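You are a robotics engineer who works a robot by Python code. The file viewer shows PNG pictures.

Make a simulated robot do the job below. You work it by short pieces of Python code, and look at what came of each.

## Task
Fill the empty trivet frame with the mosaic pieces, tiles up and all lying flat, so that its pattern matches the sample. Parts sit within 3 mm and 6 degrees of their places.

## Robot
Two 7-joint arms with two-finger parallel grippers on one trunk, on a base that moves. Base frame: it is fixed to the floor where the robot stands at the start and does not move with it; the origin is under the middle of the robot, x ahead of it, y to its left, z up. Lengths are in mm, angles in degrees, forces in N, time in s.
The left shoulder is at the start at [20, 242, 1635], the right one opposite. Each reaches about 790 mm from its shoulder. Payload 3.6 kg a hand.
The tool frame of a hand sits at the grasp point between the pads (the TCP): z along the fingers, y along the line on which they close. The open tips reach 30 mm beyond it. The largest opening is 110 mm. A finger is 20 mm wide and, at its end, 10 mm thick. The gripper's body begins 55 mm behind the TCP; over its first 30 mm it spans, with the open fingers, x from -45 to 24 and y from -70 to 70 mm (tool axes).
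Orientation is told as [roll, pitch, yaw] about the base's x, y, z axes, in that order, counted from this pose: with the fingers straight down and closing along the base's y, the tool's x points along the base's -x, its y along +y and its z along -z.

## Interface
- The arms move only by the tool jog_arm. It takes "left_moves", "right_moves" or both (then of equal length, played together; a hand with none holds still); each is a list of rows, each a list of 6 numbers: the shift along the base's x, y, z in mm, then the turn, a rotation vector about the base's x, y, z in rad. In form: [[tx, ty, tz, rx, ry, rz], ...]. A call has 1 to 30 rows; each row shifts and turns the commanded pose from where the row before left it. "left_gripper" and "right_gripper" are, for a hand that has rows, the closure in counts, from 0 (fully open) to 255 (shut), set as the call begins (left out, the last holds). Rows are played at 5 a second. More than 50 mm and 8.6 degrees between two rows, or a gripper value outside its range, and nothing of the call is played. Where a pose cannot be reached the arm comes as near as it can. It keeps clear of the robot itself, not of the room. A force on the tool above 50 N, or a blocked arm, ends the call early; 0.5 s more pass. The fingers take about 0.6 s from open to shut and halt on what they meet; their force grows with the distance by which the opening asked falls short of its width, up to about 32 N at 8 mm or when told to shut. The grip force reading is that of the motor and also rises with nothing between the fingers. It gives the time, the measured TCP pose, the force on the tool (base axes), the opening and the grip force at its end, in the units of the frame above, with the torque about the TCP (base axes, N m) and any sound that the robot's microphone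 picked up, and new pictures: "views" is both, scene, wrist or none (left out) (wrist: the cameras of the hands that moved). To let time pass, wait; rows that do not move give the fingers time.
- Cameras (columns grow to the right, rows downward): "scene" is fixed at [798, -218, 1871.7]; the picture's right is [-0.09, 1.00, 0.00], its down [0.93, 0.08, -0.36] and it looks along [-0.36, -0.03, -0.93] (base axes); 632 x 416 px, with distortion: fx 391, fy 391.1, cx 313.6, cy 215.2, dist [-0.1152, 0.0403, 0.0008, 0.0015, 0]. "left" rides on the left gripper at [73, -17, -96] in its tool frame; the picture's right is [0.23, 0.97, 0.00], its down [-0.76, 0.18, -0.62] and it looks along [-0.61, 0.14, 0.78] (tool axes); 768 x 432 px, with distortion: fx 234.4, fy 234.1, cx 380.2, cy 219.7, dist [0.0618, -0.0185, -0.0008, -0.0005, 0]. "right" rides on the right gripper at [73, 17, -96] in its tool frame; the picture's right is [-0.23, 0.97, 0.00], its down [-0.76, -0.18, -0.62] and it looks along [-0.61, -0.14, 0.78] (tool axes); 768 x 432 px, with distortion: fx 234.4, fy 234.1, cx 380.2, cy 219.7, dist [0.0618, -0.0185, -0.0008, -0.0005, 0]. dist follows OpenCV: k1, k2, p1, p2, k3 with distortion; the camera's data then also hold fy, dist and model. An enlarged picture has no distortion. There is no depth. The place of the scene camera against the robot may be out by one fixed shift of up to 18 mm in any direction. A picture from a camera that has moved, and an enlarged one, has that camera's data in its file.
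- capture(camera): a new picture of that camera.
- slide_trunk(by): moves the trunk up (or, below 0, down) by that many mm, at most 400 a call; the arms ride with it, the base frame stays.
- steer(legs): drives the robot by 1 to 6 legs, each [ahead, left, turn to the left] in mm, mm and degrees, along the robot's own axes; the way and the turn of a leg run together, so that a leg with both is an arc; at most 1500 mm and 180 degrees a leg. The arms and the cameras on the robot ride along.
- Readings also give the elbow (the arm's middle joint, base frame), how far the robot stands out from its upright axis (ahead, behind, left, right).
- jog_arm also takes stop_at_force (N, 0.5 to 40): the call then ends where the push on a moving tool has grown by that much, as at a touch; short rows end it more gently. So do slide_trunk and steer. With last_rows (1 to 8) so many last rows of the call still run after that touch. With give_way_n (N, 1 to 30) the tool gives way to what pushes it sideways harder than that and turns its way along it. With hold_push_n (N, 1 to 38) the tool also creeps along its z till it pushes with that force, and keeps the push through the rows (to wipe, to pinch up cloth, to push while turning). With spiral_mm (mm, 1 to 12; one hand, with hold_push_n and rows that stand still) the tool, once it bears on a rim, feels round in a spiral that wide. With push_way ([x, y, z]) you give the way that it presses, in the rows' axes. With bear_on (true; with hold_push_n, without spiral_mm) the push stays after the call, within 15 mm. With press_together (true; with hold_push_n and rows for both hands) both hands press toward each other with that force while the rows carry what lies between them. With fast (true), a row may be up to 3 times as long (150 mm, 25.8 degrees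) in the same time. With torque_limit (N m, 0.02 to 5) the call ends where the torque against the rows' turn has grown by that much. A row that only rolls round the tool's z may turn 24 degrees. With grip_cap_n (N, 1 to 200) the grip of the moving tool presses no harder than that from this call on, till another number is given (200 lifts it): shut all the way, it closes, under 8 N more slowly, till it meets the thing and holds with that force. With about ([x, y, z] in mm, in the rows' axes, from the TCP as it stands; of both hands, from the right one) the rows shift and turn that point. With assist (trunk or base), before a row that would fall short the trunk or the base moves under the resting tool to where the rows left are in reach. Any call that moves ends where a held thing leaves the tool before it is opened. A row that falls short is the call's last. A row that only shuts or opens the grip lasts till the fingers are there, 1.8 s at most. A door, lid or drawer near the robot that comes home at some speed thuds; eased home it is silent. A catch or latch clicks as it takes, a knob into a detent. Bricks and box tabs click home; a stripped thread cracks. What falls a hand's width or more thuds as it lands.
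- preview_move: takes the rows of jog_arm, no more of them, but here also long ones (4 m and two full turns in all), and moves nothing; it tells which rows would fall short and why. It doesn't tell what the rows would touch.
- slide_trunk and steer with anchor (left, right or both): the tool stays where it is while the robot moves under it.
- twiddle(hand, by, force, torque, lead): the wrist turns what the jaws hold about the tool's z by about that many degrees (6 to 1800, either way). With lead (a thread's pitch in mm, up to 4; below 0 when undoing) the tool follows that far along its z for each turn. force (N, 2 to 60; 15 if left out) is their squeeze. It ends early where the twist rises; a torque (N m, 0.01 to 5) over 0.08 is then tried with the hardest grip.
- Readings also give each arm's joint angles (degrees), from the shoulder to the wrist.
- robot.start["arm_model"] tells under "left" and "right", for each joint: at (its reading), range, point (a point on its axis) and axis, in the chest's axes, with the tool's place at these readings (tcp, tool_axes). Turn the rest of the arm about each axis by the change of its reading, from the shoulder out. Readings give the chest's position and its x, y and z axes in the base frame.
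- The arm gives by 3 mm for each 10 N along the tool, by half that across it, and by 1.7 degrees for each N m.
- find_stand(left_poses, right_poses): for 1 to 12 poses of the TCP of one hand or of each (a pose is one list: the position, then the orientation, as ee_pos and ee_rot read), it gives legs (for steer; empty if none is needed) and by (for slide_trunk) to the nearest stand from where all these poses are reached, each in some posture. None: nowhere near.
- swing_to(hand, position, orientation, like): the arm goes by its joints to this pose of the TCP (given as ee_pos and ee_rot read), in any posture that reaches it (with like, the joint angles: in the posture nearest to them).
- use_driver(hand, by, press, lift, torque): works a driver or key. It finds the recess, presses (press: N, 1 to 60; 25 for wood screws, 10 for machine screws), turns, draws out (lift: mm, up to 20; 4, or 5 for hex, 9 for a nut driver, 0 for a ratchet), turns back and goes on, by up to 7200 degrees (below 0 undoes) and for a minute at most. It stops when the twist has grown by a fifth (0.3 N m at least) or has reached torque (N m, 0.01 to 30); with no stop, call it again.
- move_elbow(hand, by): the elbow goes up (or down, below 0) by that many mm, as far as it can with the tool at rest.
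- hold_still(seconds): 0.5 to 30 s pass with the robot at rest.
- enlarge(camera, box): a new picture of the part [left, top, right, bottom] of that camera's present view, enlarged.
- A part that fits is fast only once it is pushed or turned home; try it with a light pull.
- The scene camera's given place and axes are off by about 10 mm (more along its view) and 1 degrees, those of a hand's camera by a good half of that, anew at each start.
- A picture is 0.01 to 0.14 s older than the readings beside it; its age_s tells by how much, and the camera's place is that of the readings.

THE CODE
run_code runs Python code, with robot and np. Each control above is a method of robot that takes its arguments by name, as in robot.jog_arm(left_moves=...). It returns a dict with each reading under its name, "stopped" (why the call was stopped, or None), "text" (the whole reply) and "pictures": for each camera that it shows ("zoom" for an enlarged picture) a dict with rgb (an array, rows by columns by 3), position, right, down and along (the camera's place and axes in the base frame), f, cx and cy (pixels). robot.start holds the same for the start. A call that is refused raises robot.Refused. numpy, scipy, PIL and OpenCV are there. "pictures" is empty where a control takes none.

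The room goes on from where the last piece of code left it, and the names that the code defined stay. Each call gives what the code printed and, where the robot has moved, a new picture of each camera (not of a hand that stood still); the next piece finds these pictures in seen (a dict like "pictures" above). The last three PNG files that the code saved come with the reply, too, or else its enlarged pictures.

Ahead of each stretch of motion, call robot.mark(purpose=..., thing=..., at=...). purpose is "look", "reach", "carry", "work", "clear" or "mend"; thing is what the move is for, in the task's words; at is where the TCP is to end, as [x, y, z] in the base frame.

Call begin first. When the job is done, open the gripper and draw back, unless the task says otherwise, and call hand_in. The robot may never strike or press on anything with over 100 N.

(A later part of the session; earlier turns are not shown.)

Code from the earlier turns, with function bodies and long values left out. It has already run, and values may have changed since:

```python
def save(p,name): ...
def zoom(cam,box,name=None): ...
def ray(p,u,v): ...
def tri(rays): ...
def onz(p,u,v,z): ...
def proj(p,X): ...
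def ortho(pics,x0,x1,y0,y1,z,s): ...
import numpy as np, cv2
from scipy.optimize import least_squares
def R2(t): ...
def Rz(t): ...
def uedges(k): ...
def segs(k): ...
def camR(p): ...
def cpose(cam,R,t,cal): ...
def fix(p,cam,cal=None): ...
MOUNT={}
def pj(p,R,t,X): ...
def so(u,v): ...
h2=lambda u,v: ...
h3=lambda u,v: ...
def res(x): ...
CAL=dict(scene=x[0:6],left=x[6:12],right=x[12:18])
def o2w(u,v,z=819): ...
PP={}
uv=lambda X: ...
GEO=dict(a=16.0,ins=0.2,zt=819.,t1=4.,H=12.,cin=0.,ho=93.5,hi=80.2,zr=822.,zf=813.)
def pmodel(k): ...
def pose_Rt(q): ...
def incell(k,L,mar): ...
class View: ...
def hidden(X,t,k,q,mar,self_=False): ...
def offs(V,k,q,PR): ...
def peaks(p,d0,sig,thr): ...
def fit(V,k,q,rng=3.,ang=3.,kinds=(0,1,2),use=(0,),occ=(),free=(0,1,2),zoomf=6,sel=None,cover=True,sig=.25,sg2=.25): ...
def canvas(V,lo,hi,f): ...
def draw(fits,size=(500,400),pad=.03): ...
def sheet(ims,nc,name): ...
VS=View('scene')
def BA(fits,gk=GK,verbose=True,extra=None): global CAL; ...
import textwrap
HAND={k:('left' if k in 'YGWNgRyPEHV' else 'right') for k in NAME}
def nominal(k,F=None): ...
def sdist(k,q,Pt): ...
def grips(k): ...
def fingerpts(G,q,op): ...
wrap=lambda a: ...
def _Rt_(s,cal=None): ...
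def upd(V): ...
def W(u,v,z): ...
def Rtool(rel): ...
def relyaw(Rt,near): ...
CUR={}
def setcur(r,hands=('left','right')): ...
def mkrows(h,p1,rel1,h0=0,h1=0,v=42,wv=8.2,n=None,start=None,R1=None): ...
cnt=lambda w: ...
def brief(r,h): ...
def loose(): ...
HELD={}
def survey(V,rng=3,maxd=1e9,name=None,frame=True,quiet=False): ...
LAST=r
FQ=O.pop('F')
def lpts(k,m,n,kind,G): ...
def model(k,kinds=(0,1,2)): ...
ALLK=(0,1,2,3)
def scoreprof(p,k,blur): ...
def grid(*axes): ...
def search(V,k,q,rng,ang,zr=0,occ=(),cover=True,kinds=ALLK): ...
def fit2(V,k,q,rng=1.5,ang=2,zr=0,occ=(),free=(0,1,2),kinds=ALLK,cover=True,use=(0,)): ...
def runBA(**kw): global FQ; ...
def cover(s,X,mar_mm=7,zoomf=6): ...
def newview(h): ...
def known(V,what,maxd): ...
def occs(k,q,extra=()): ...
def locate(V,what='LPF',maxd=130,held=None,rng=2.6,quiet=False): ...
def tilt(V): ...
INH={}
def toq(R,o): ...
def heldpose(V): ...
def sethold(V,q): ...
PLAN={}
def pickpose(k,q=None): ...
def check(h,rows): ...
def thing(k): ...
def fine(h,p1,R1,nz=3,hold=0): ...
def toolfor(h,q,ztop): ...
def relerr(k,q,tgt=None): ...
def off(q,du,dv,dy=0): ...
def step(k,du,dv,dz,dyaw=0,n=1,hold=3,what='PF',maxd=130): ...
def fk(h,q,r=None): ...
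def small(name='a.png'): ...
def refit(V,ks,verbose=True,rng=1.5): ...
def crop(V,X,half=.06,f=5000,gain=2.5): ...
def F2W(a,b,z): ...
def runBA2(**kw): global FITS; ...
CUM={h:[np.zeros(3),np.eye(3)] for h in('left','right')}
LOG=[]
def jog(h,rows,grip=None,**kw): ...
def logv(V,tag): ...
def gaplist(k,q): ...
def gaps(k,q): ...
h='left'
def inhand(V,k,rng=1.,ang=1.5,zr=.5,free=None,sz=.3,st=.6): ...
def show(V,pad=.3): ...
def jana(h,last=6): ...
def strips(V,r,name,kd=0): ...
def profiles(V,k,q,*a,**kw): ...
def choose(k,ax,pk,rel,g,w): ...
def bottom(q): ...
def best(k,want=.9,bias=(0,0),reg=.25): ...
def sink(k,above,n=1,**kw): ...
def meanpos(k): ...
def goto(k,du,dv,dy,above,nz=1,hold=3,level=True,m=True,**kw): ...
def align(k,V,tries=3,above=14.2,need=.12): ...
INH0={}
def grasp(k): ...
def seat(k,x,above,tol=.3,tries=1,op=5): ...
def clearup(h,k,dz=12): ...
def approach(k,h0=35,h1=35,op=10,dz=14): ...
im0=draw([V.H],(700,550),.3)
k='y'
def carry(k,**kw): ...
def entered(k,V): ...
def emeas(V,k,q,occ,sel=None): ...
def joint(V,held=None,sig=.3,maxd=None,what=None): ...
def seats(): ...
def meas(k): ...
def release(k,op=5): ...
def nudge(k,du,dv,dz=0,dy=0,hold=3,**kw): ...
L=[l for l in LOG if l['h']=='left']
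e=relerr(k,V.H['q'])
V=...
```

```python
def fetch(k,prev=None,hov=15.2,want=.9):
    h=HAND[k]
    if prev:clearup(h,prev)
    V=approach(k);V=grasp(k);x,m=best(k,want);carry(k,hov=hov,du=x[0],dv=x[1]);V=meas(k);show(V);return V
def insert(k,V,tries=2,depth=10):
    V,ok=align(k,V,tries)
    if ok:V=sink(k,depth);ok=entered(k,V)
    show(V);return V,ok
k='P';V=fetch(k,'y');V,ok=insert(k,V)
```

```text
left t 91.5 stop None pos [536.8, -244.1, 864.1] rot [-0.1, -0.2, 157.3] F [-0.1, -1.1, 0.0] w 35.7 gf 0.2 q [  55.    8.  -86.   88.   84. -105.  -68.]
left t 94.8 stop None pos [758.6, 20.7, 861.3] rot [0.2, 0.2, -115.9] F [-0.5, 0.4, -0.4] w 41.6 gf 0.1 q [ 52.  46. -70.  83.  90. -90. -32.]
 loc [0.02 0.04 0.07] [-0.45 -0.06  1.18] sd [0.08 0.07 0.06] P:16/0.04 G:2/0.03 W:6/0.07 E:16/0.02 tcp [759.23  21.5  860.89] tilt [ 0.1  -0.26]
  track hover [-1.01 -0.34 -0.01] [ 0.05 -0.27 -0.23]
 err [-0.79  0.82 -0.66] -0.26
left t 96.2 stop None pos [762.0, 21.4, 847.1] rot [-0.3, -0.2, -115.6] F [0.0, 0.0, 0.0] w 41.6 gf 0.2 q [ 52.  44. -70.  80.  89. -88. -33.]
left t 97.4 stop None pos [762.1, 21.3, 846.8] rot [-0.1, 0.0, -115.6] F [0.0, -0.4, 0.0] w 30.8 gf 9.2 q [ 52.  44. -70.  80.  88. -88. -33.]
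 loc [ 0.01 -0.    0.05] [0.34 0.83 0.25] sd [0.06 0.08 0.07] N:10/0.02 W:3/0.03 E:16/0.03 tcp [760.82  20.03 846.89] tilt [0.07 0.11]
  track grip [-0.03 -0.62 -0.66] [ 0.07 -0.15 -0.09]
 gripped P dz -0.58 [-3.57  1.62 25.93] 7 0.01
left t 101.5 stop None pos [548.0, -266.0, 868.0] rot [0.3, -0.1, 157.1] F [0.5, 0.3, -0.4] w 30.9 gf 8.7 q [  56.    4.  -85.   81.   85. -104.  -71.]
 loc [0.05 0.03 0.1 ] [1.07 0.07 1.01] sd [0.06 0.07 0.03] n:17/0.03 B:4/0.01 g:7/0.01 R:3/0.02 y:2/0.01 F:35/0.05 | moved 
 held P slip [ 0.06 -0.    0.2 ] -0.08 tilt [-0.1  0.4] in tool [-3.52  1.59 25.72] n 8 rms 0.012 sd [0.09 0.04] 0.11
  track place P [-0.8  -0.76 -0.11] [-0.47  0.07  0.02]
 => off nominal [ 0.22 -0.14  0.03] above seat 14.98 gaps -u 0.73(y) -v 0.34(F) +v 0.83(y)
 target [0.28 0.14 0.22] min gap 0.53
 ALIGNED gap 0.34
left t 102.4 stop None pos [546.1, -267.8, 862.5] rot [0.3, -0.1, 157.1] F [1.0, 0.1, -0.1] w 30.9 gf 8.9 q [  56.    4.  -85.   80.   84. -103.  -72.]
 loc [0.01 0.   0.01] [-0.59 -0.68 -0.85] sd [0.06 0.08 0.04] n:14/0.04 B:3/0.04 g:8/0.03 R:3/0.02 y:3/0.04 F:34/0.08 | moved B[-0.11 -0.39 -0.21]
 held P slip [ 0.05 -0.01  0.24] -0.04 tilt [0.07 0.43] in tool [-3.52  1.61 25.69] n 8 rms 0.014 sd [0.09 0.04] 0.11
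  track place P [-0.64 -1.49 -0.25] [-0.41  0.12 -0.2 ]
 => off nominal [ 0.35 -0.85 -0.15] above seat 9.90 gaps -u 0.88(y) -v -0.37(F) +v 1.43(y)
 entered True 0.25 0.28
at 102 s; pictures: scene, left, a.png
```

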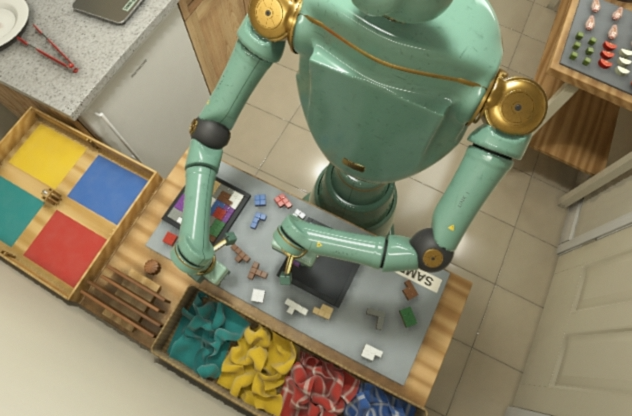

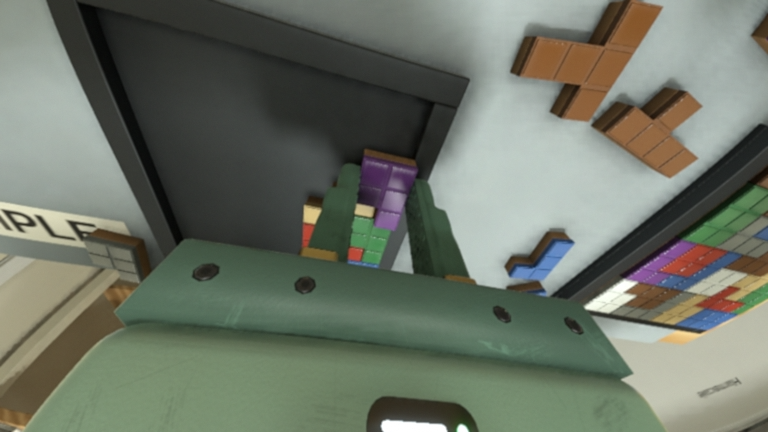

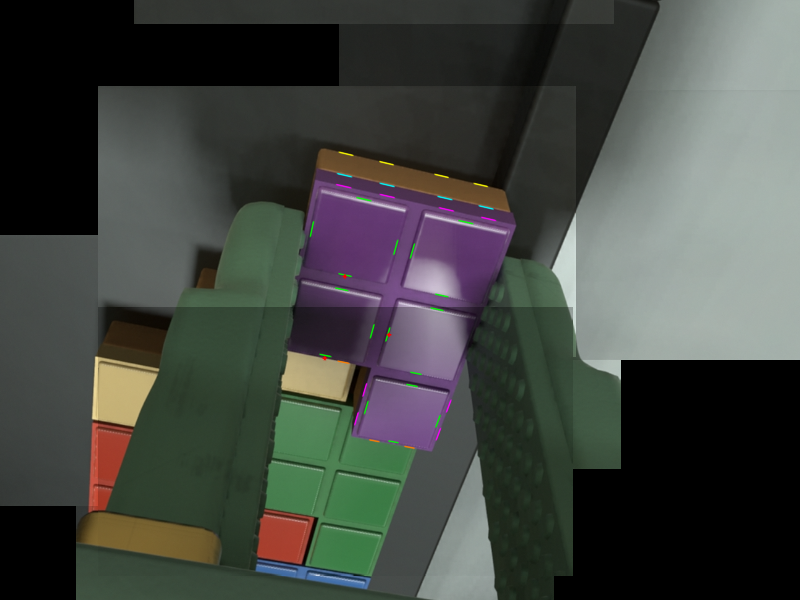

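```python
def wallgap(k,V):
    g=[a[2] for a in gaplist(k,bottom(V.H['q'])) if a[1]=='F'];return min(g) if g else 9
def rimh(h): return max(.2,30.7-INH[h][1][2]-4+.45)
V=nudge(k,0,.7,0)
if wallgap(k,V)>.15:V,ok=seat(k,np.array([0,-.1,0]),rimh(h),tol=.35)
else:show(V)
```

```text
left t 103.3 stop None pos [547.7, -263.8, 862.1] rot [0.3, -0.1, 157.1] F [-0.4, -0.5, -0.1] w 30.9 gf 9.2 q [  56.    4.  -85.   81.   84. -103.  -72.]
 loc [0.03 0.   0.11] [-0.67 -0.32  0.79] sd [0.06 0.07 0.03] n:17/0.03 B:3/0.04 g:8/0.01 R:3/0.02 y:2/0.00 F:34/0.06 | moved 
 held P slip [0.05 0.01 0.21] -0.07 tilt [-0.03  0.39] in tool [-3.53  1.59 25.72] n 8 rms 0.012 sd [0.09 0.04] 0.11
  track place P [-1.   -0.81 -0.95] [-0.44  0.08  0.  ]
 => off nominal [0.   0.52 0.02] above seat 9.17 gaps -u 0.51(y) -v 1.03(F) +v 0.13(y)
left t 104.2 stop None pos [548.9, -265.0, 854.8] rot [0.3, -0.1, 157.1] F [1.6, -0.6, 0.3] w 31.1 gf 3.6 q [  55.    4.  -85.   79.   83. -102.  -73.]
 loc [0.   0.02 0.07] [ 0.22 -0.65 -1.1 ] sd [0.06 0.07 0.03] n:16/0.02 g:7/0.01 R:2/0.02 y:2/0.01 F:32/0.06 | moved 
 held P slip [ 0.05 -0.03  0.27] -0.09 tilt [0.08 0.56] in tool [-3.52  1.62 25.65] n 8 rms 0.013 sd [0.09 0.04] 0.11
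  track place P [-0.95 -0.58 -0.59] [-0.41  0.08  0.03]
 => off nominal [-0.02  0.05  0.03] above seat 1.44 gaps -u 0.43(y) -v 0.56(F) +v 0.65(y)
left t 105.3 stop None pos [547.8, -266.5, 854.2] rot [0.2, -0.2, 157.1] F [-0.1, -0.6, -0.1] w 36.3 gf 0.2 q [  55.    4.  -85.   79.   83. -102.  -73.]
 loc [0.01 0.04 0.12] [-0.37 -1.03  0.1 ] sd [0.06 0.07 0.03] n:17/0.02 g:14/0.01 R:3/0.01 y:8/0.02 F:34/0.07 | moved 
  track open [-0.36 -1.06 -0.23] [-0.36  0.14  0.03]
 placed P [-0.08 -0.15 -0.06] n 16 rms 0.015 | free fit dz -0.05 rms 0.014 gaps -u 0.41(y) -v 0.39(F) +v 0.81(y)
 SEATS B[-0.19 -0.4  -0.25] g[-0.3  -0.47  0.  ] R[-0.12 -0.16  0.1 ] y[0.04 0.1  0.12] P[-0.08 -0.15 -0.06]
at 105 s; pictures: scene, left, a.png
```

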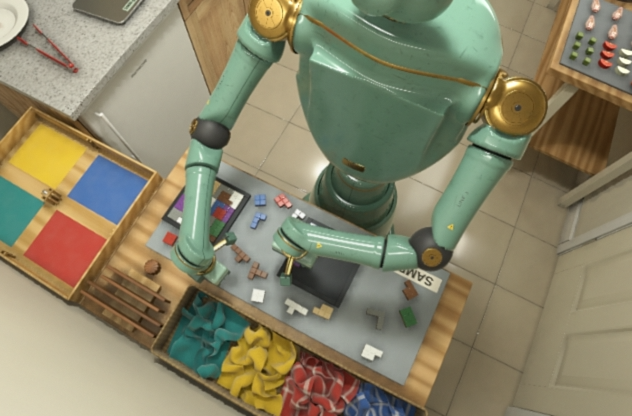

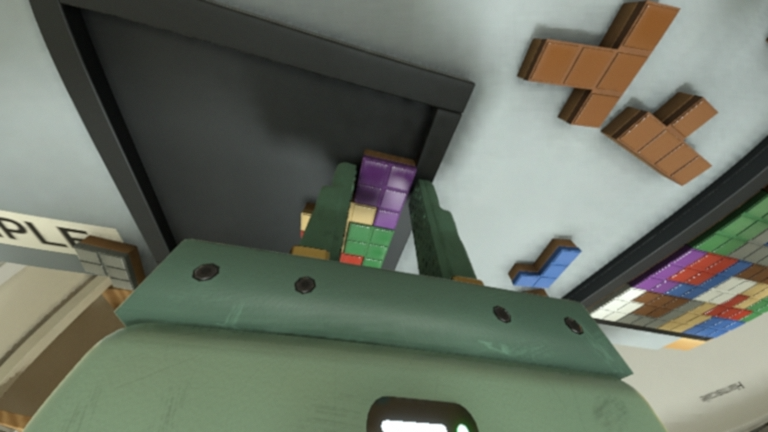

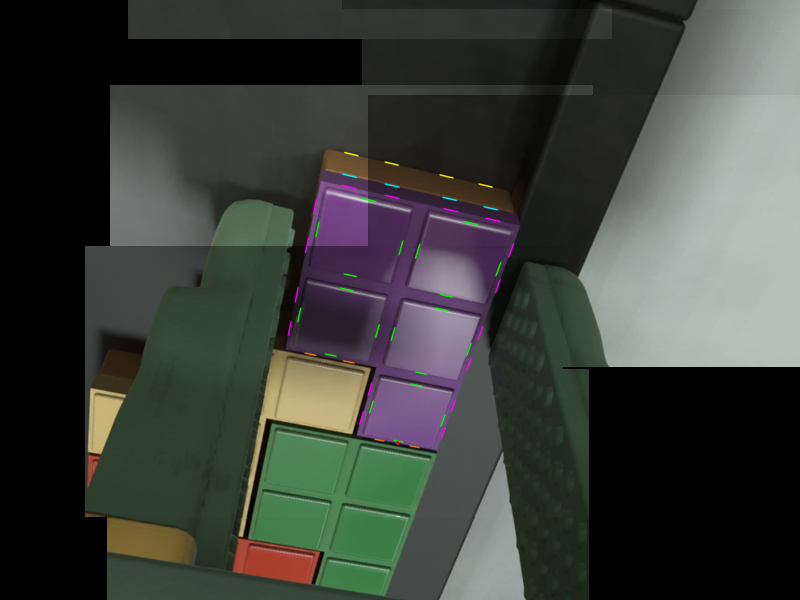

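```python
choose('H',1,-100,-180,(-4,3.2),47.5)
k='H';V=fetch(k,'P');V,ok=insert(k,V)
```

```text
H pick clear 19.4 F own 4.7 place clear 0.8 P rim
left t 106.2 stop None pos [548.1, -265.8, 867.0] rot [0.3, -0.2, 157.1] F [0.4, 0.5, -0.2] w 36.3 gf 0.1 q [  56.    4.  -85.   81.   85. -104.  -72.]
left t 109.2 stop None pos [498.2, -36.8, 862.0] rot [-0.2, 0.0, -123.0] F [0.2, 0.2, 0.5] w 57.7 gf 0.1 q [  44.   44.  -88.  127.   73. -103.   16.]
 loc [0.02 0.02 0.11] [-0.33  0.69  0.52] sd [0.09 0.09 0.14] H:14/0.02 F:14/0.20 tcp [498.92 -35.34 861.53] tilt [0.14 0.18]
  track hover [-0.48 -0.73  0.66] [-0.18 -0.32 -0.06]
 err [-0.44 -0.53 -0.01] -0.02
left t 110.2 stop None pos [498.4, -36.3, 847.0] rot [-0.2, 0.1, -123.0] F [0.5, -0.5, 0.2] w 57.7 gf 0.1 q [  42.   44.  -88.  124.   71. -101.   14.]
left t 111.4 stop None pos [498.8, -36.6, 846.9] rot [-0.3, 0.0, -123.0] F [0.6, 0.1, -0.4] w 47.4 gf 9.1 q [  42.   44.  -88.  124.   71. -101.   13.]
 loc [-0.01 -0.01  0.01] [0.38 1.26 0.44] sd [0.15 0.14 0.12] G:6/0.02 F:15/0.10 tcp [499.67 -35.75 846.26] tilt [0.18 0.31]
  track grip [ 0.17 -1.48 -0.62] [-0.14  0.03 -0.2 ]
 gripped H dz -0.44 [ 4.8   3.16 25.13] 9 0.009
left t 115.3 stop None pos [574.7, -270.1, 865.9] rot [-0.1, -0.2, 157.3] F [0.2, 0.5, -0.7] w 47.4 gf 8.6 q [  57.    4.  -83.   76.   85. -103.  -77.]
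 loc [0.01 0.03 0.08] [-0.47 -0.42  1.07] sd [0.06 0.06 0.03] Y:5/0.04 n:18/0.04 w:5/0.02 g:10/0.03 y:12/0.02 P:8/0.01 F:37/0.20 | moved 
 held H slip [0.01 0.   0.1 ] -0.00 tilt [-0.26  0.44] in tool [ 4.81  3.15 25.03] n 9 rms 0.009 sd [0.06 0.02] 0.12
  track place H [ 0.2  -1.33  0.31] [-0.29  0.43  0.07]
 => off nominal [ 0.78 -0.5   0.26] above seat 15.34 gaps -u 1.28(P) +u -0.25(F) -v -0.10(F)
 target [-0.04  0.28 -0.03] min gap 0.58
left t 116.2 stop None pos [575.5, -269.1, 866.6] rot [-0.1, -0.2, 156.8] F [0.1, 1.2, 0.0] w 47.4 gf 9.3 q [  57.    4.  -83.   76.   85. -102.  -78.]
 loc [0.01 0.03 0.06] [-0.1   0.39 -0.03] sd [0.06 0.06 0.03] Y:5/0.01 n:18/0.03 w:4/0.03 g:10/0.02 y:12/0.03 P:8/0.01 F:36/0.26 | moved 
 held H slip [-0.02 -0.02  0.08] 0.02 tilt [-0.17  0.4 ] in tool [ 4.78  3.18 25.05] n 9 rms 0.009 sd [0.06 0.02] 0.12
  track place H [ 0.49 -1.05 -0.08] [-0.27  0.4  -0.13]
 => off nominal [ 0.64  0.32 -0.21] above seat 13.77 gaps -u 1.14(P) +u -0.06(F) -v 0.74(F)
left t 117.1 stop None pos [575.5, -269.2, 866.7] rot [0.0, -0.2, 156.8] F [-0.7, -0.6, -0.3] w 47.4 gf 9.1 q [  57.    4.  -83.   76.   85. -102.  -78.]
 loc [0.01 0.03 0.06] [-0.13  0.36  0.02] sd [0.06 0.06 0.03] Y:5/0.01 n:18/0.03 w:4/0.03 g:10/0.02 y:12/0.02 P:8/0.01 F:37/0.26 | moved 
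 held H slip [-0.02 -0.02  0.08] 0.02 tilt [-0.17  0.4 ] in tool [ 4.79  3.18 25.05] n 9 rms 0.009 sd [0.06 0.02] 0.12
  track place H [ 0.73 -1.14 -0.22] [-0.27  0.39 -0.13]
 => off nominal [ 0.65  0.27 -0.2 ] above seat 13.82 gaps -u 1.14(P) +u -0.07(F) -v 0.69(F)
at 117 s; pictures: scene, left, a.png
```

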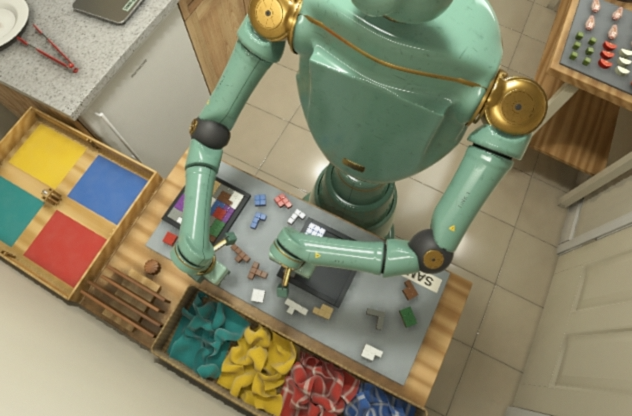

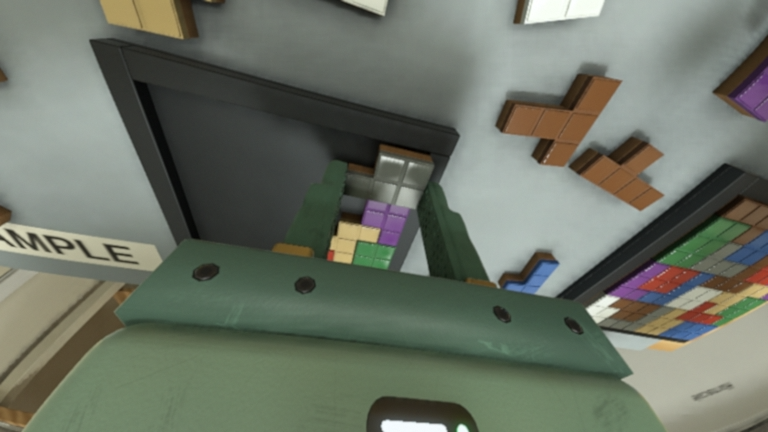

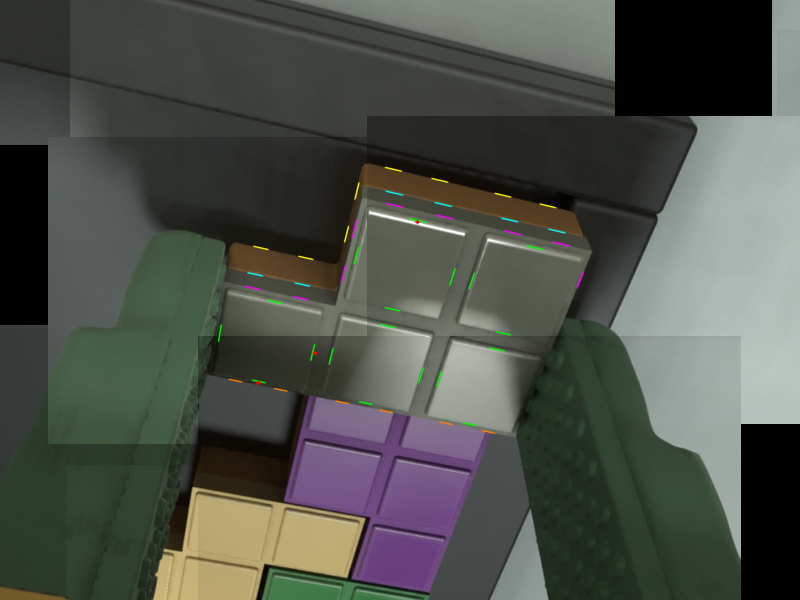

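```python
def fres(V):
    m=[m for m in V.M if m['k']=='F'][0]
    print(' frame res',' | '.join(nm+' '+' '.join('%.2f(%d)'%(np.median(m['e'][s]),s.sum()) if s.any() else '-' for s in[(m['kd']==kd)&(m['n']@n>.5) for kd in range(3)]) for nm,n in(('-u',(-1,0)),('+u',(1,0)),('-v',(0,-1)),('+v',(0,1)))))
fres(V)
V=nudge(k,-.6,0,-3.7);fres(V);show(V)
```

```text
frame res -u - - - | +u -0.26(19) -0.13(19) - | -v -0.19(7) - - | +v -0.07(11) 0.09(13) 0.02(13)
left t 118.0 stop None pos [574.1, -270.2, 861.9] rot [0.0, -0.2, 156.8] F [0.5, 0.5, -1.1] w 47.4 gf 8.7 q [  57.    4.  -83.   75.   85. -102.  -78.]
 loc [ 0.03  0.03 -0.03] [ 0.58 -0.31  0.46] sd [0.06 0.07 0.03] Y:5/0.02 n:18/0.03 w:4/0.02 g:10/0.01 y:12/0.03 P:10/0.02 F:37/0.25 | moved 
 held H slip [-0.02 -0.01  0.08] 0.01 tilt [-0.19  0.34] in tool [ 4.79  3.18 25.05] n 9 rms 0.010 sd [0.06 0.02] 0.12
  track place H [ 0.81 -1.77 -0.04] [-0.28  0.34 -0.15]
 => off nominal [ 0.15 -0.37 -0.23] above seat 10.30 gaps -u 0.63(P) +u 0.41(F) -v 0.05(F)
 frame res -u - - - | +u -0.30(19) -0.10(17) - | -v -0.22(7) - - | +v -0.07(11) 0.09(13) 0.00(13)
at 118 s; pictures: scene, left, a.png
```

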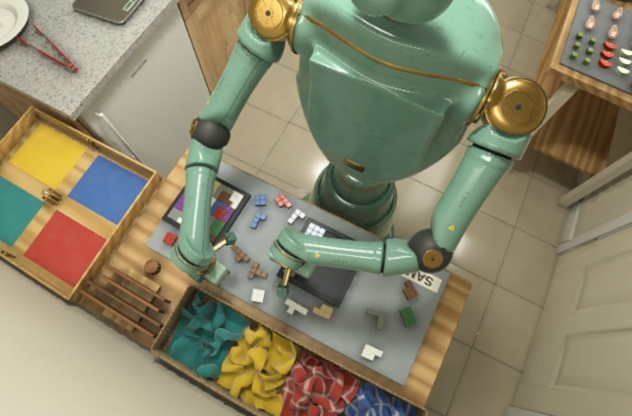

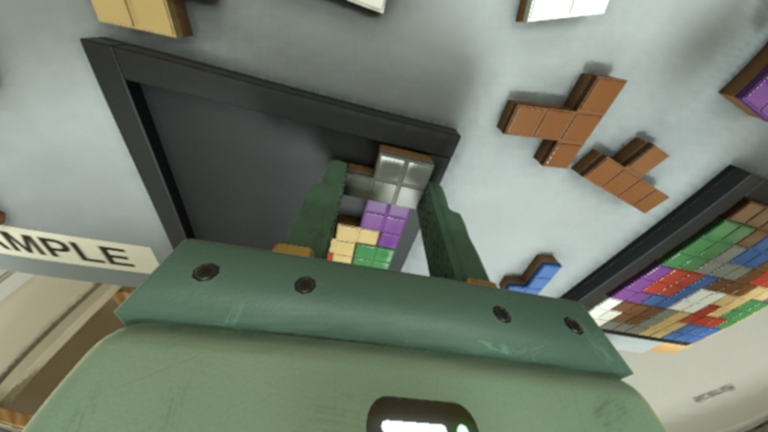

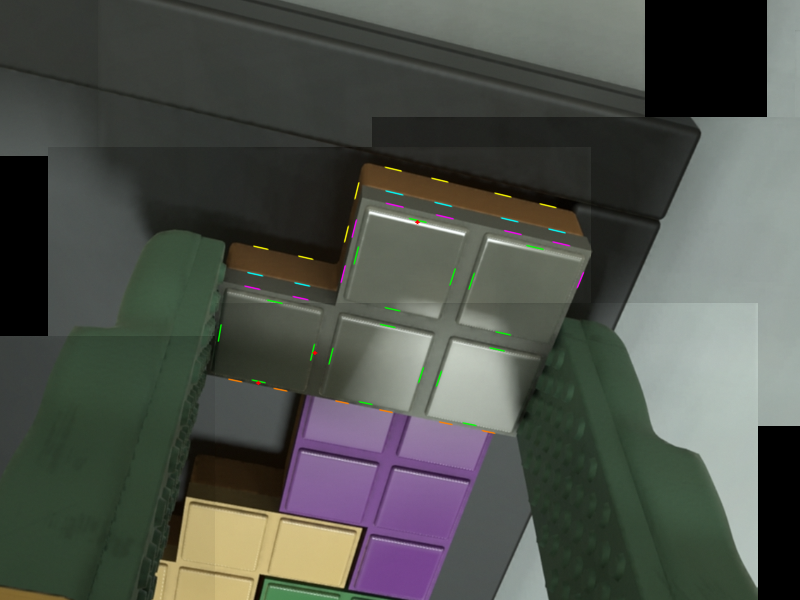

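```python
V=nudge(k,0,.5,-3.2)
if entered(k,V) and V.H['q'][3]-GEO['zp']<8:V,ok=seat(k,np.array([0.05,-.15,-.1]),rimh(h),tol=.35)
else:show(V)
```

```text
left t 118.9 stop None pos [576.5, -269.2, 859.6] rot [-0.1, -0.2, 156.8] F [-0.4, 0.0, -0.3] w 47.4 gf 9.4 q [  56.    4.  -83.   75.   84. -101.  -78.]
 loc [ 0.02  0.01 -0.03] [ 1.38 -0.74  0.72] sd [0.06 0.07 0.03] Y:5/0.11 n:18/0.02 w:4/0.01 g:8/0.01 y:10/0.02 P:10/0.01 F:35/0.23 | moved 
 held H slip [-0.01 -0.01  0.09] -0.00 tilt [-0.07  0.47] in tool [ 4.79  3.18 25.05] n 9 rms 0.015 sd [0.06 0.02] 0.12
  track place H [ 0.84 -0.96 -0.22] [-0.28  0.39 -0.16]
 => off nominal [ 0.17  0.95 -0.26] above seat 6.92 gaps -u 0.60(P) +u 0.43(F) -v 1.37(F)
 entered True 0.09 0.16
left t 119.8 stop None pos [575.5, -268.7, 857.2] rot [0.1, 0.0, 156.7] F [1.0, 3.1, 8.5] w 47.1 gf 3.7 q [  56.    4.  -83.   75.   84. -101.  -79.]
 loc [ 0.02  0.02 -0.05] [ 0.52 -0.18 -0.48] sd [0.06 0.07 0.03] Y:5/0.24 n:18/0.03 w:4/0.01 g:8/0.02 y:9/0.02 P:10/0.09 F:35/0.14 | moved P[-0.16 -0.52 -0.08]
 held H slip [-0.02 -0.04  0.1 ] 0.02 tilt [-0.44  0.19] in tool [ 4.8   3.2  25.03] n 9 rms 0.011 sd [0.06 0.02] 0.12
  track place H [ 0.81 -0.3   3.37] [-0.42  0.1  -0.2 ]
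 => off nominal [ 0.36  0.47 -0.27] above seat 5.63 gaps -u 1.02(P) +u 0.14(F) -v 0.83(F)
left t 120.7 stop None pos [575.0, -269.2, 852.5] rot [-0.1, 0.1, 156.7] F [0.4, 1.5, 3.5] w 47.1 gf 3.7 q [  56.    3.  -84.   74.   83. -100.  -79.]
 loc [ 0.04  0.03 -0.08] [-0.18  0.92 -0.35] sd [0.05 0.07 0.03] Y:5/0.18 n:18/0.02 w:4/0.01 g:6/0.05 y:9/0.02 P:15/0.03 F:34/0.15 | moved P[-0.25  0.02 -0.66]
 held H slip [-0.02 -0.04  0.1 ] 0.02 tilt [-0.26  0.03] in tool [ 4.8   3.2  25.03] n 9 rms 0.013 sd [0.06 0.02] 0.12
  track place H [ 0.42 -0.28  0.98] [-0.2   0.05 -0.22]
 => off nominal [-0.12  0.27 -0.3 ] above seat 1.03 gaps -u 0.57(P) +u 0.60(F) -v 0.68(F)
at 121 s; pictures: scene, left, a.png
```

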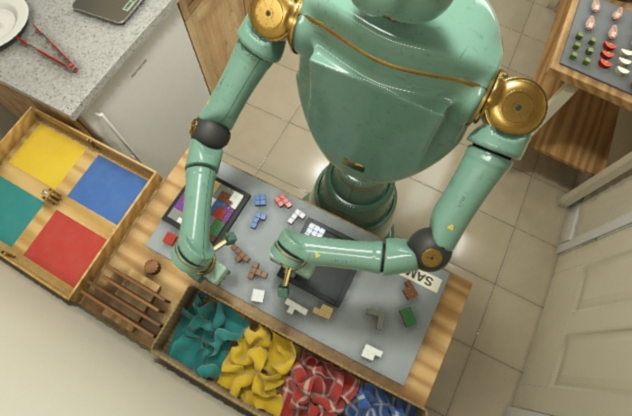

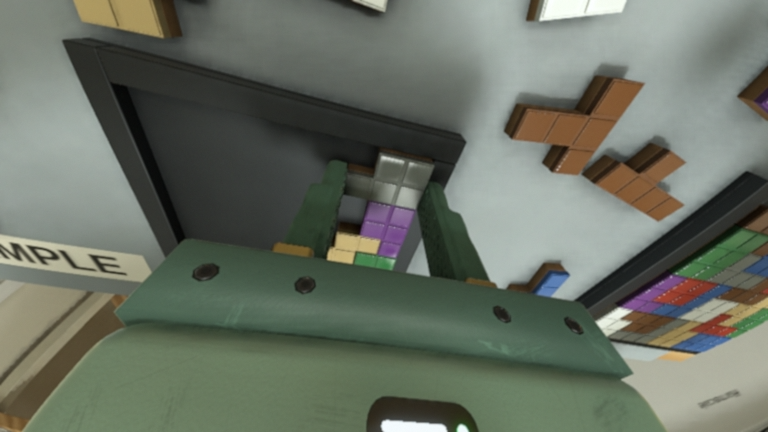

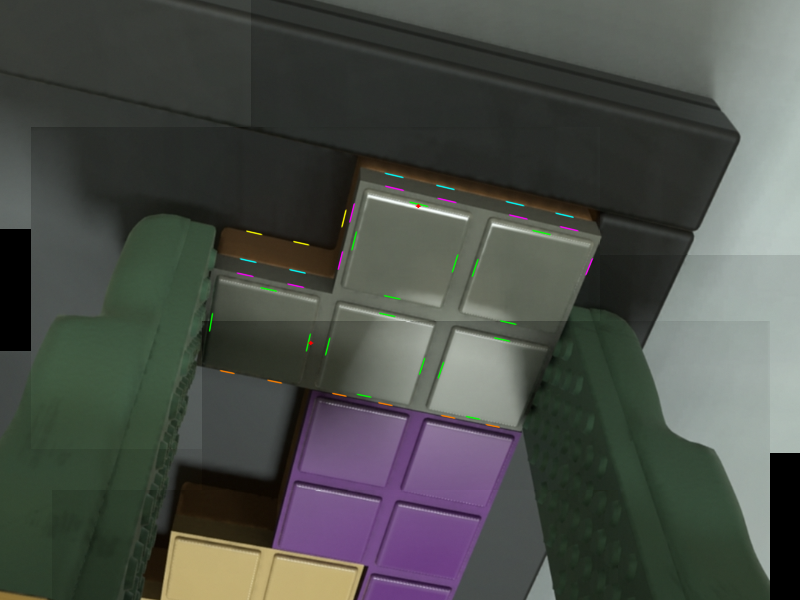

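```python
def rimh(h): return max(.2,30.7-INH[h][1][2]-4.6+.7)
def seat(k,x,above,tol=.3,tries=1,op=5):
    h=HAND[k]
    for i in range(tries+1):
        q=off(nominal(k),*x);cur=toq(CUR[h]['R']@INH[h][0],np.zeros(3));d=wrap(np.degrees(q[2]-cur[2]));Rt=Rz(np.radians(round(d*2)/2 if abs(d)>.3 else 0))@CUR[h]['R']
        p=np.r_[q[:2],GEO['zp']+above]-Rt@INH[h][1];CUR[h]['p']=meanpos(k)
        jog(h,fine(h,p,Rt,1,3),grip_cap_n=4);V=meas(k);e=relerr(k,V.H['q'])
        if np.linalg.norm(LAST[h+'_ft_force'])>2.6 or V.H['q'][3]-GEO['zp']>above+1.2:break
        if np.abs(e[:2]-x[:2]).max()<tol:return release(k,op),True
    show(V);return V,False
def meanpos(k):
    h=HAND[k];L=[l['e'] for l in LOG if l['h']==h and l['tag']=='place '+k and not l.get('force')]
    if not L:return CUR[h]['p']
    w=.75**np.arange(len(L))[::-1];A=[l['e'] for l in LOG if l['h']==h and l['tag'].startswith('place') and not l.get('force')]
    return CUM[h][0]+(w@np.array(L)+.25*np.mean(A,0))/(w.sum()+.25)
_meas=meas
def meas(k):
    V=_meas(k)
    if np.linalg.norm(LAST[HAND[k]+'_ft_force'])>2.2:LOG[-1]['force']=True
    return V
LOG[-1]['force']=LOG[-2]['force']=True
V,ok=seat(k,np.array([0,-.1,-.2]),1.5,tol=.42,tries=0)
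```

```text
left t 121.6 stop None pos [574.8, -269.5, 852.5] rot [-0.2, 0.1, 156.7] F [-0.6, -0.1, 0.1] w 47.1 gf 4.1 q [  56.    3.  -84.   74.   83. -100.  -79.]
 loc [-0.02 -0.01  0.06] [ 1.97 -1.84 -0.52] sd [0.06 0.07 0.03] Y:5/0.25 n:18/0.03 w:4/0.02 g:6/0.01 y:9/0.02 P:11/0.03 F:35/0.09 | moved y[ 0.22  0.3  -0.28] P[-0.54  0.02 -0.98]
 held H slip [-0.03 -0.04  0.1 ] 0.02 tilt [-0.12  0.19] in tool [ 4.79  3.21 25.03] n 9 rms 0.010 sd [0.06 0.02] 0.12
  track place H [-0.03 -1.53 -0.15] [-0.13  0.13 -0.18]
 => off nominal [-0.67 -0.39 -0.26] above seat 1.43 gaps -u 0.16(P) +u 1.21(F) -v 0.05(F)
at 122 s; pictures: scene, a.png
```

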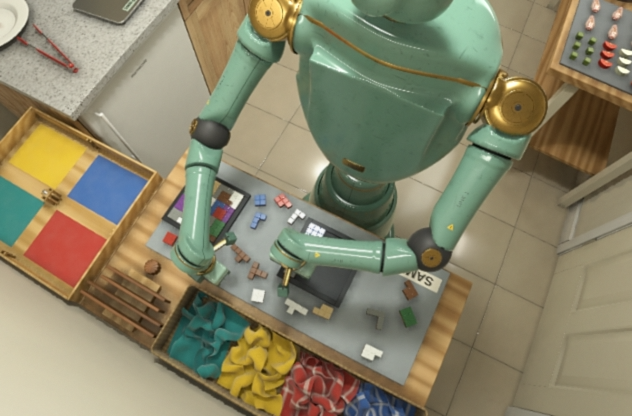

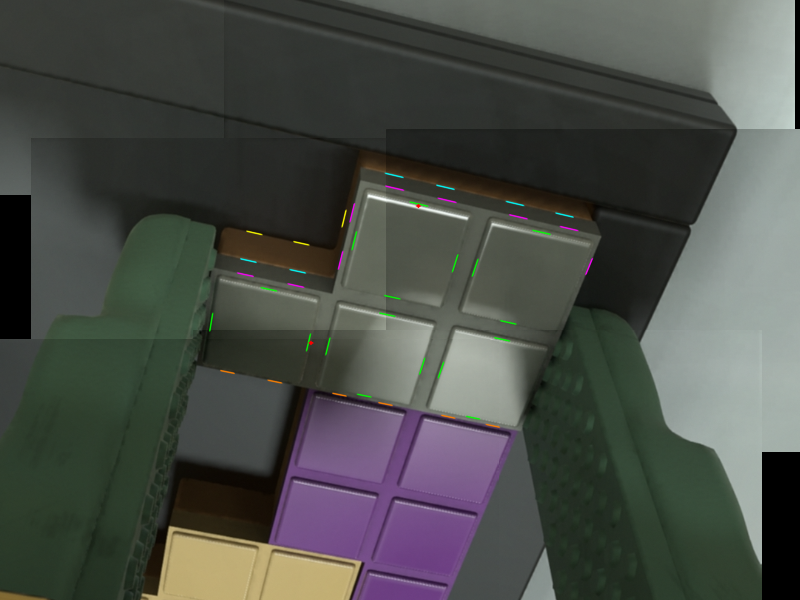

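```python
fres(V)
def sceneframe():
    S=View('scene');S.tiles=[zoom('scene',[u-52,v-34,u+52,v+34]) for u,v in[(322,242),(322,282)]];out=[]
    for X in(VS,S):
        PR=profiles(X,'F',np.r_[FQ,GEO['zr']],2.5,(0,),cover=False);out.append({(tuple(p['m']),tuple(p['n'])):peaks(p,0,.7*p['sc'],6)/p['sc'] for p in PR})
    A=[];b=[]
    for key in out[0]:
        d=out[1].get(key,np.nan)-out[0][key]
        if np.isfinite(d):m,n=np.array(key);A.append([n[0],n[1],np.radians(1)*(m[0]*n[1]-m[1]*n[0])]);b.append(d)
    A=np.array(A);b=np.array(b);s=least_squares(lambda x:A@x-b,np.zeros(3),loss='soft_l1',f_scale=.03);print(' frame shift (scene)',s.x,len(b),np.median(np.abs(s.fun)).round(3));return s.x
sceneframe()
V=nudge(k,.6,0.1,0);fres(V);e=relerr(k,V.H['q'])
if -.25<e[0]<.4 and -.5<e[1]<.35:V=release(k)
else:show(V)
```

```text
frame res -u - - - | +u -0.12(19) 0.08(19) - | -v -0.34(5) - - | +v -0.03(11) 0.10(11) 0.02(13)
 frame shift (scene) [-0.01 -0.08  0.  ] 56 0.029
left t 122.5 stop None pos [575.3, -269.7, 852.1] rot [-0.1, 0.1, 156.9] F [0.2, 0.7, 0.1] w 47.1 gf 3.9 q [  56.    3.  -84.   74.   83. -100.  -79.]
 loc [-0.02 -0.    0.06] [ 1.9  -1.84 -0.6 ] sd [0.05 0.06 0.03] Y:5/0.24 n:18/0.02 w:4/0.02 g:6/0.03 y:9/0.02 P:16/0.02 F:34/0.08 | moved P[-0.77  0.01 -1.02]
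 held H slip [ 0.   -0.02  0.12] -0.01 tilt [-0.21  0.16] in tool [ 4.81  3.18 25.02] n 9 rms 0.007 sd [0.06 0.02] 0.12
  track place H [-0.19 -1.62 -0.53] [-0.15  0.12 -0.17]
 => off nominal [-0.2  -0.35 -0.27] above seat 1.07 gaps -u 0.86(P) +u 0.72(F) -v 0.07(F)
 frame res -u - - - | +u -0.13(19) 0.07(19) - | -v -0.34(4) - - | +v -0.03(11) 0.11(11) 0.04(13)
left t 123.9 stop None pos [574.6, -268.6, 853.2] rot [0.0, 0.0, 156.9] F [0.0, -0.1, -0.3] w 52.1 gf 0.1 q [  56.    3.  -83.   74.   83. -100.  -79.]
 loc [ 0.04 -0.01  0.05] [ 0.07  0.35 -0.18] sd [0.06 0.07 0.03] Y:5/0.19 n:18/0.03 w:4/0.01 g:6/0.05 y:9/0.04 P:16/0.01 F:36/0.12 | moved 
  track open [ 0.18 -1.16 -0.14] [-0.32  0.22 -0.16]
 placed H [-0.17 -0.1  -0.16] n 14 rms 0.014 | free fit dz -0.03 rms 0.013 gaps -u 0.92(P) +u 0.70(F) -v 0.41(F)
 SEATS B[-0.19 -0.4  -0.25] g[-0.19 -0.34 -0.01] R[-0.12 -0.16  0.1 ] y[ 0.16  0.25 -0.47] P[-0.79 -0.09 -0.99] H[-0.17 -0.1  -0.16]
at 124 s; pictures: scene, left, a.png
```

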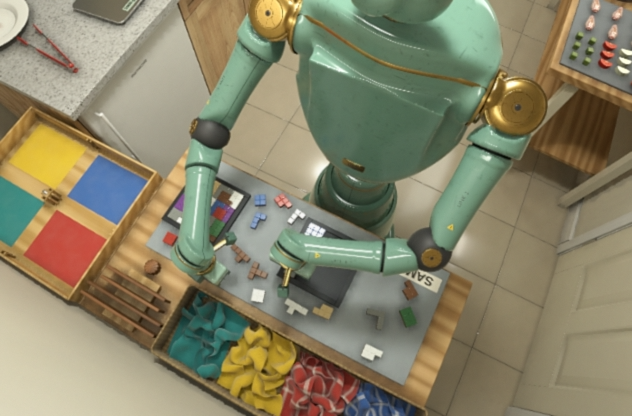

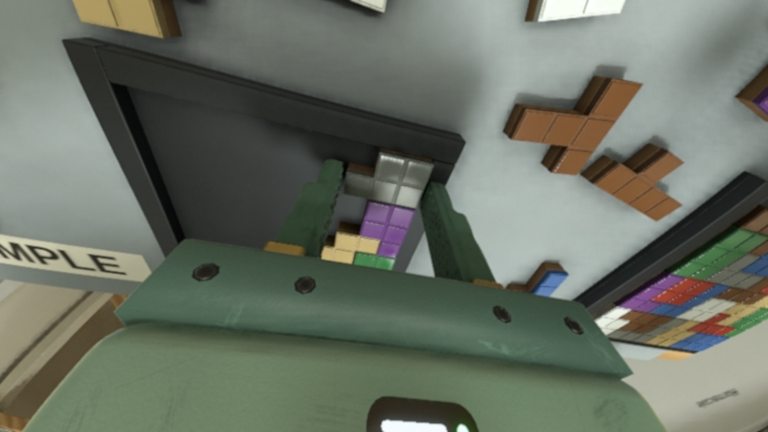

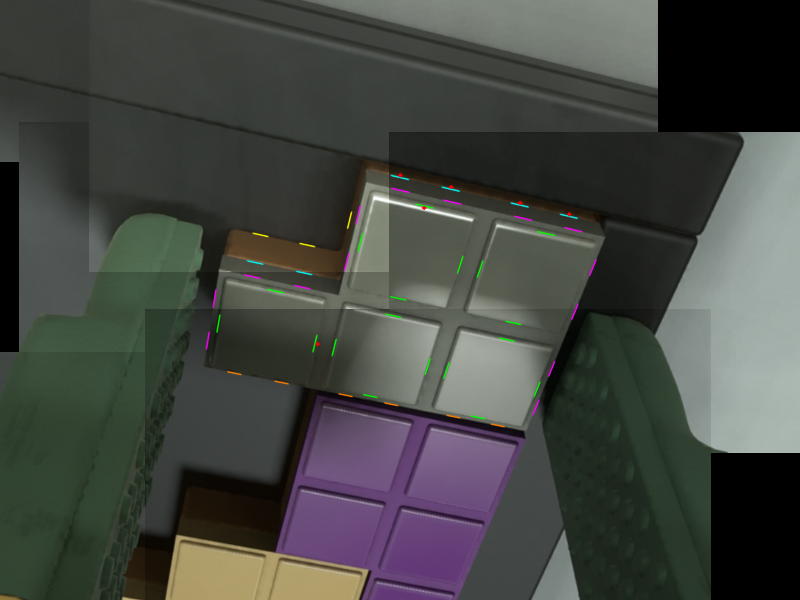

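```python
def align(k,V,tries=3,above=14.2,need=.12):
    x,m=best(k);print(' target',x,'min gap %.2f'%m)
    for i in range(tries+1):
        q=V.H['q'];g=min(a[2]+(.6 if a[1]=='F' else 0) for a in gaplist(k,bottom(q)));z=q[3]-GEO['zp']
        if g>=min(need,m*.45)+.08*max(0,z-14.5):print(' ALIGNED gap %.2f'%g);return V,True
        if i==tries:break
        V=goto(k,*x,above,nz=1,level=np.degrees(np.linalg.norm(q[4:]))>.8)
    return V,False
choose('V',1,-182,0,(-16.3,6.4),15.5);PLAN['V']['dep']=6.
k='V';V=fetch(k,'H',hov=15.6)
```

```text
V pick clear 32.8 Y own 1.5 place clear 3.3 H 
left t 124.7 stop None pos [574.0, -268.6, 865.1] rot [0.0, 0.1, 156.9] F [0.3, -0.4, 0.3] w 52.1 gf 0.0 q [  57.    4.  -83.   76.   85. -102.  -77.]
left t 126.5 stop None pos [687.9, -273.7, 857.6] rot [-0.2, -0.3, 154.9] F [-0.8, 0.7, 0.1] w 25.1 gf 0.8 q [  62.   -3.  -76.   46.   84.  -93. -107.]
 loc [ 0.04  0.01 -0.02] [ 0.31 -0.71  0.36] sd [0.07 0.09 0.06] V:8/0.07 Y:10/0.04 w:8/0.06 F:8/0.34 tcp [ 688.96 -273.32  857.61] tilt [0.25 0.14]
  track hover [ 0.29 -1.85 -2.11] [-0.17  0.26 -0.45]
 err [ 1.17 -1.33 -1.94] -0.51
left t 127.6 stop None pos [687.9, -272.3, 847.0] rot [0.2, 0.1, 155.3] F [-0.9, -0.7, 0.0] w 25.1 gf 0.0 q [  61.   -3.  -76.   44.   83.  -91. -108.]
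left t 128.5 stop None pos [688.1, -272.4, 847.2] rot [0.1, 0.2, 155.7] F [0.4, 0.3, 0.1] w 15.1 gf 6.0 q [  61.   -3.  -76.   45.   83.  -91. -107.]
 loc [-0.01  0.03  0.03] [-0.04 -0.14  0.75] sd [0.06 0.1  0.06] Y:10/0.02 n:11/0.02 w:8/0.04 tcp [ 687.55 -271.46  846.76] tilt [-0.02 -0.22]
  track grip [-0.13 -1.45 -0.89] [-0.1   0.05  0.02]
Traceback (most recent call last):
  File "code64", line 11, in <module>
    k='V';V=fetch(k,'H',hov=15.6)
            ~~~~~^^^^^^^^^^^^^^^^
  File "code57", line 5, in fetch
    V=approach(k);V=grasp(k);x,m=best(k,want);carry(k,hov=hov,du=x[0],dv=x[1]);V=meas(k);show(V);return V
                    ~~~~~^^^
  File "code47", line 5, in grasp
    V=_grasp(k);INH0[V.cam]=INH[V.cam];return V
TypeError: 'NoneType' object is not subscriptable
at 129 s; pictures: scene, left, 1859_zoom.png, 1860_zoom.png, 1861_zoom.png
```

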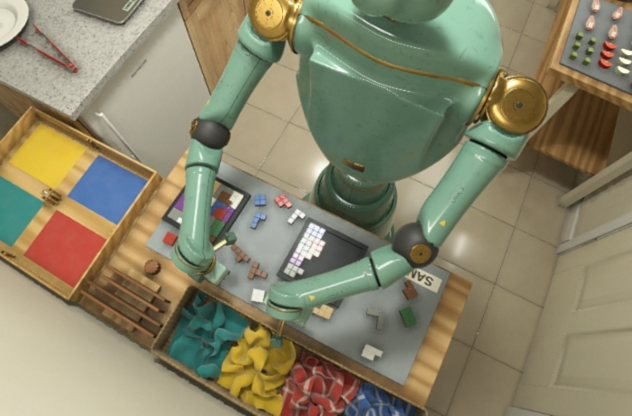

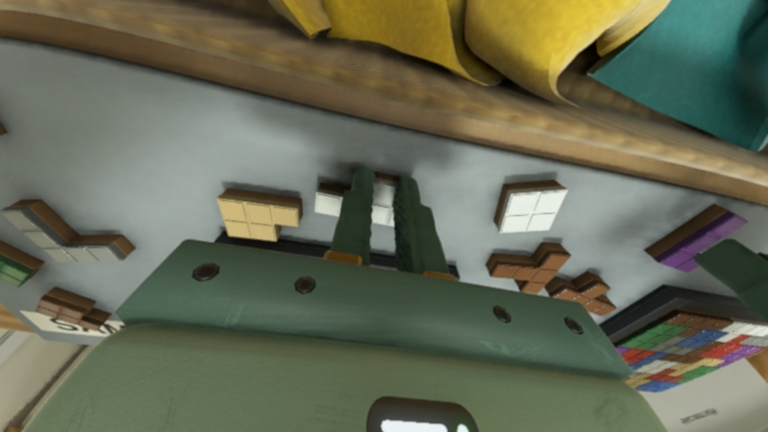

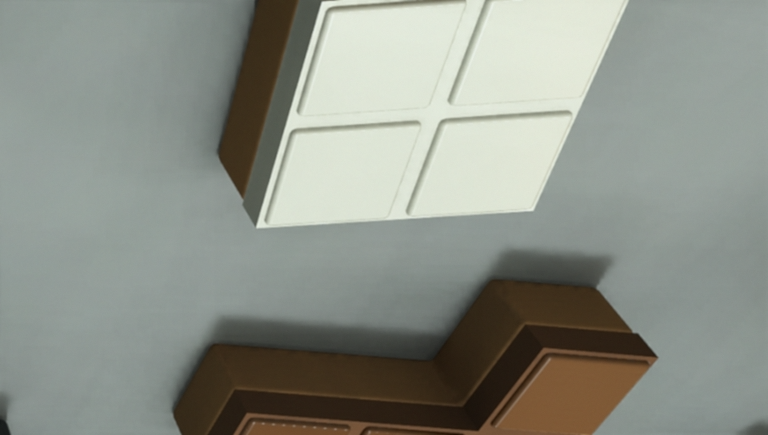

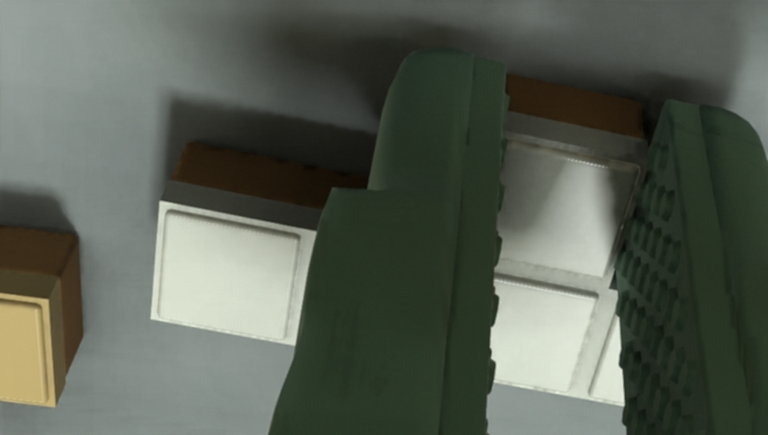

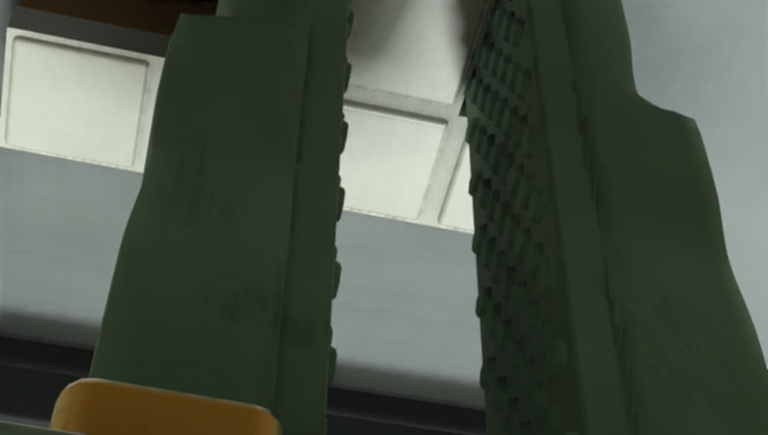

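```python
p=[t for t in V.tiles][-2];Rc,tc=cpose('left',*MOUNT['left'],CAL)
for u,v in[(370,185),(400,65),(331,190),(312,260),(293,345)]:
    d=Rc@np.array([(u-p['cx'])/p['f'],(v-p['cy'])/p['f'],1]);print(tc+d*(8-tc[0])/d[0],tc+d*(-8-tc[0])/d[0])
src=open('lib2.py').read().replace("(10.5,11,","(10.,10,").replace("(10.5,17,9)","(10.,14,9)").replace("(11.5,19,-55)","(10.5,15.5,-55)").replace("if ok.sum()<5:return None","if ok.sum()<6:ok=np.isfinite(d)&(kd!=2)\n        if ok.sum()<5:return None");open('lib2.py','w').write(src)
i=src.index("    def free(s,X):");j=src.index("    def tile_for");exec(textwrap.dedent(src[i:j]));View.free=free
exec(src[src.index('def fit('):src.index('def canvas')])
q=heldpose(V);r=fit2(V,k,np.r_[q[:3],GEO['zt']],rng=1.8,ang=2,zr=.3,free=(0,1,2),occ=occs(k,q));sethold(V,r['q']);r=inhand(V,k,sz=.15,st=.1);INH0[h]=INH[h];print(r['q'][3]-GEO['zt'],np.degrees(r['q'][2]-q[2]))
im0=draw([r],(700,550),.1)
if r['rms']<.15:
    x,m=best(k);carry(k,hov=15.6,du=x[0],dv=x[1]);V=meas(k)
sheet([im0,draw([V.H],(700,550),.2)],2,'a.png')
```

```text
[  8.   -73.57 -35.94] [ -8.   -87.25 -20.48]
[  8.   -78.42 -25.27] [ -8.   -93.32  -7.15]
[  8.   -75.04 -36.83] [ -8.   -89.09 -21.6 ]
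[  8.   -72.6  -42.14] [ -8.   -86.05 -28.24]
[  8.   -69.78 -47.89] [ -8.   -82.52 -35.44]
Traceback (most recent call last):
  File "code65", line 8, in <module>
    q=heldpose(V);r=fit2(V,k,np.r_[q[:3],GEO['zt']],rng=1.8,ang=2,zr=.3,free=(0,1,2),occ=occs(k,q));sethold(V,r['q']);r=inhand(V,k,sz=.15,st=.1);INH0[h]=INH[h];print(r['q'][3]-GEO['zt'],np.degrees(r['q'][2]-q[2]))
                                                                                                              ~^^^^^
TypeError: 'NoneType' object is not subscriptable
at 129 s; pictures: none, as the robot has not moved
```

```python
print(q,PP[k],V.live,len(V.tiles));q4=np.r_[q[:3],GEO['zt']]
PR=profiles(V,k,q4,3,ALLK,occs(k,q));print(len(PR),[p['kd'] for p in PR])
s=search(V,k,q4,1.8,2,.3,occs(k,q));print(s)
print([ (j,) for j,_ in occs(k,q)], HELD, PLAN[k])
```

```text
[ 562.87 -256.91    2.73  829.16    0.      0.  ] [ 675.66 -259.35    2.71] False 21
6 [4, 4, np.int64(3), np.int64(3), np.int64(3), np.int64(3)]
None
[('g',), ('R',), ('y',), ('P',), ('H',), ('F',)] {'left': 'V'} {'ax': 1, 'rel': 0, 'g': array([-16.3,   6.4]), 'w': 15.5, 'sym': 0.0, 'pk': np.float64(-181.80709344397007), 'dep': 6.0}
at 129 s; pictures: none, as the robot has not moved
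```

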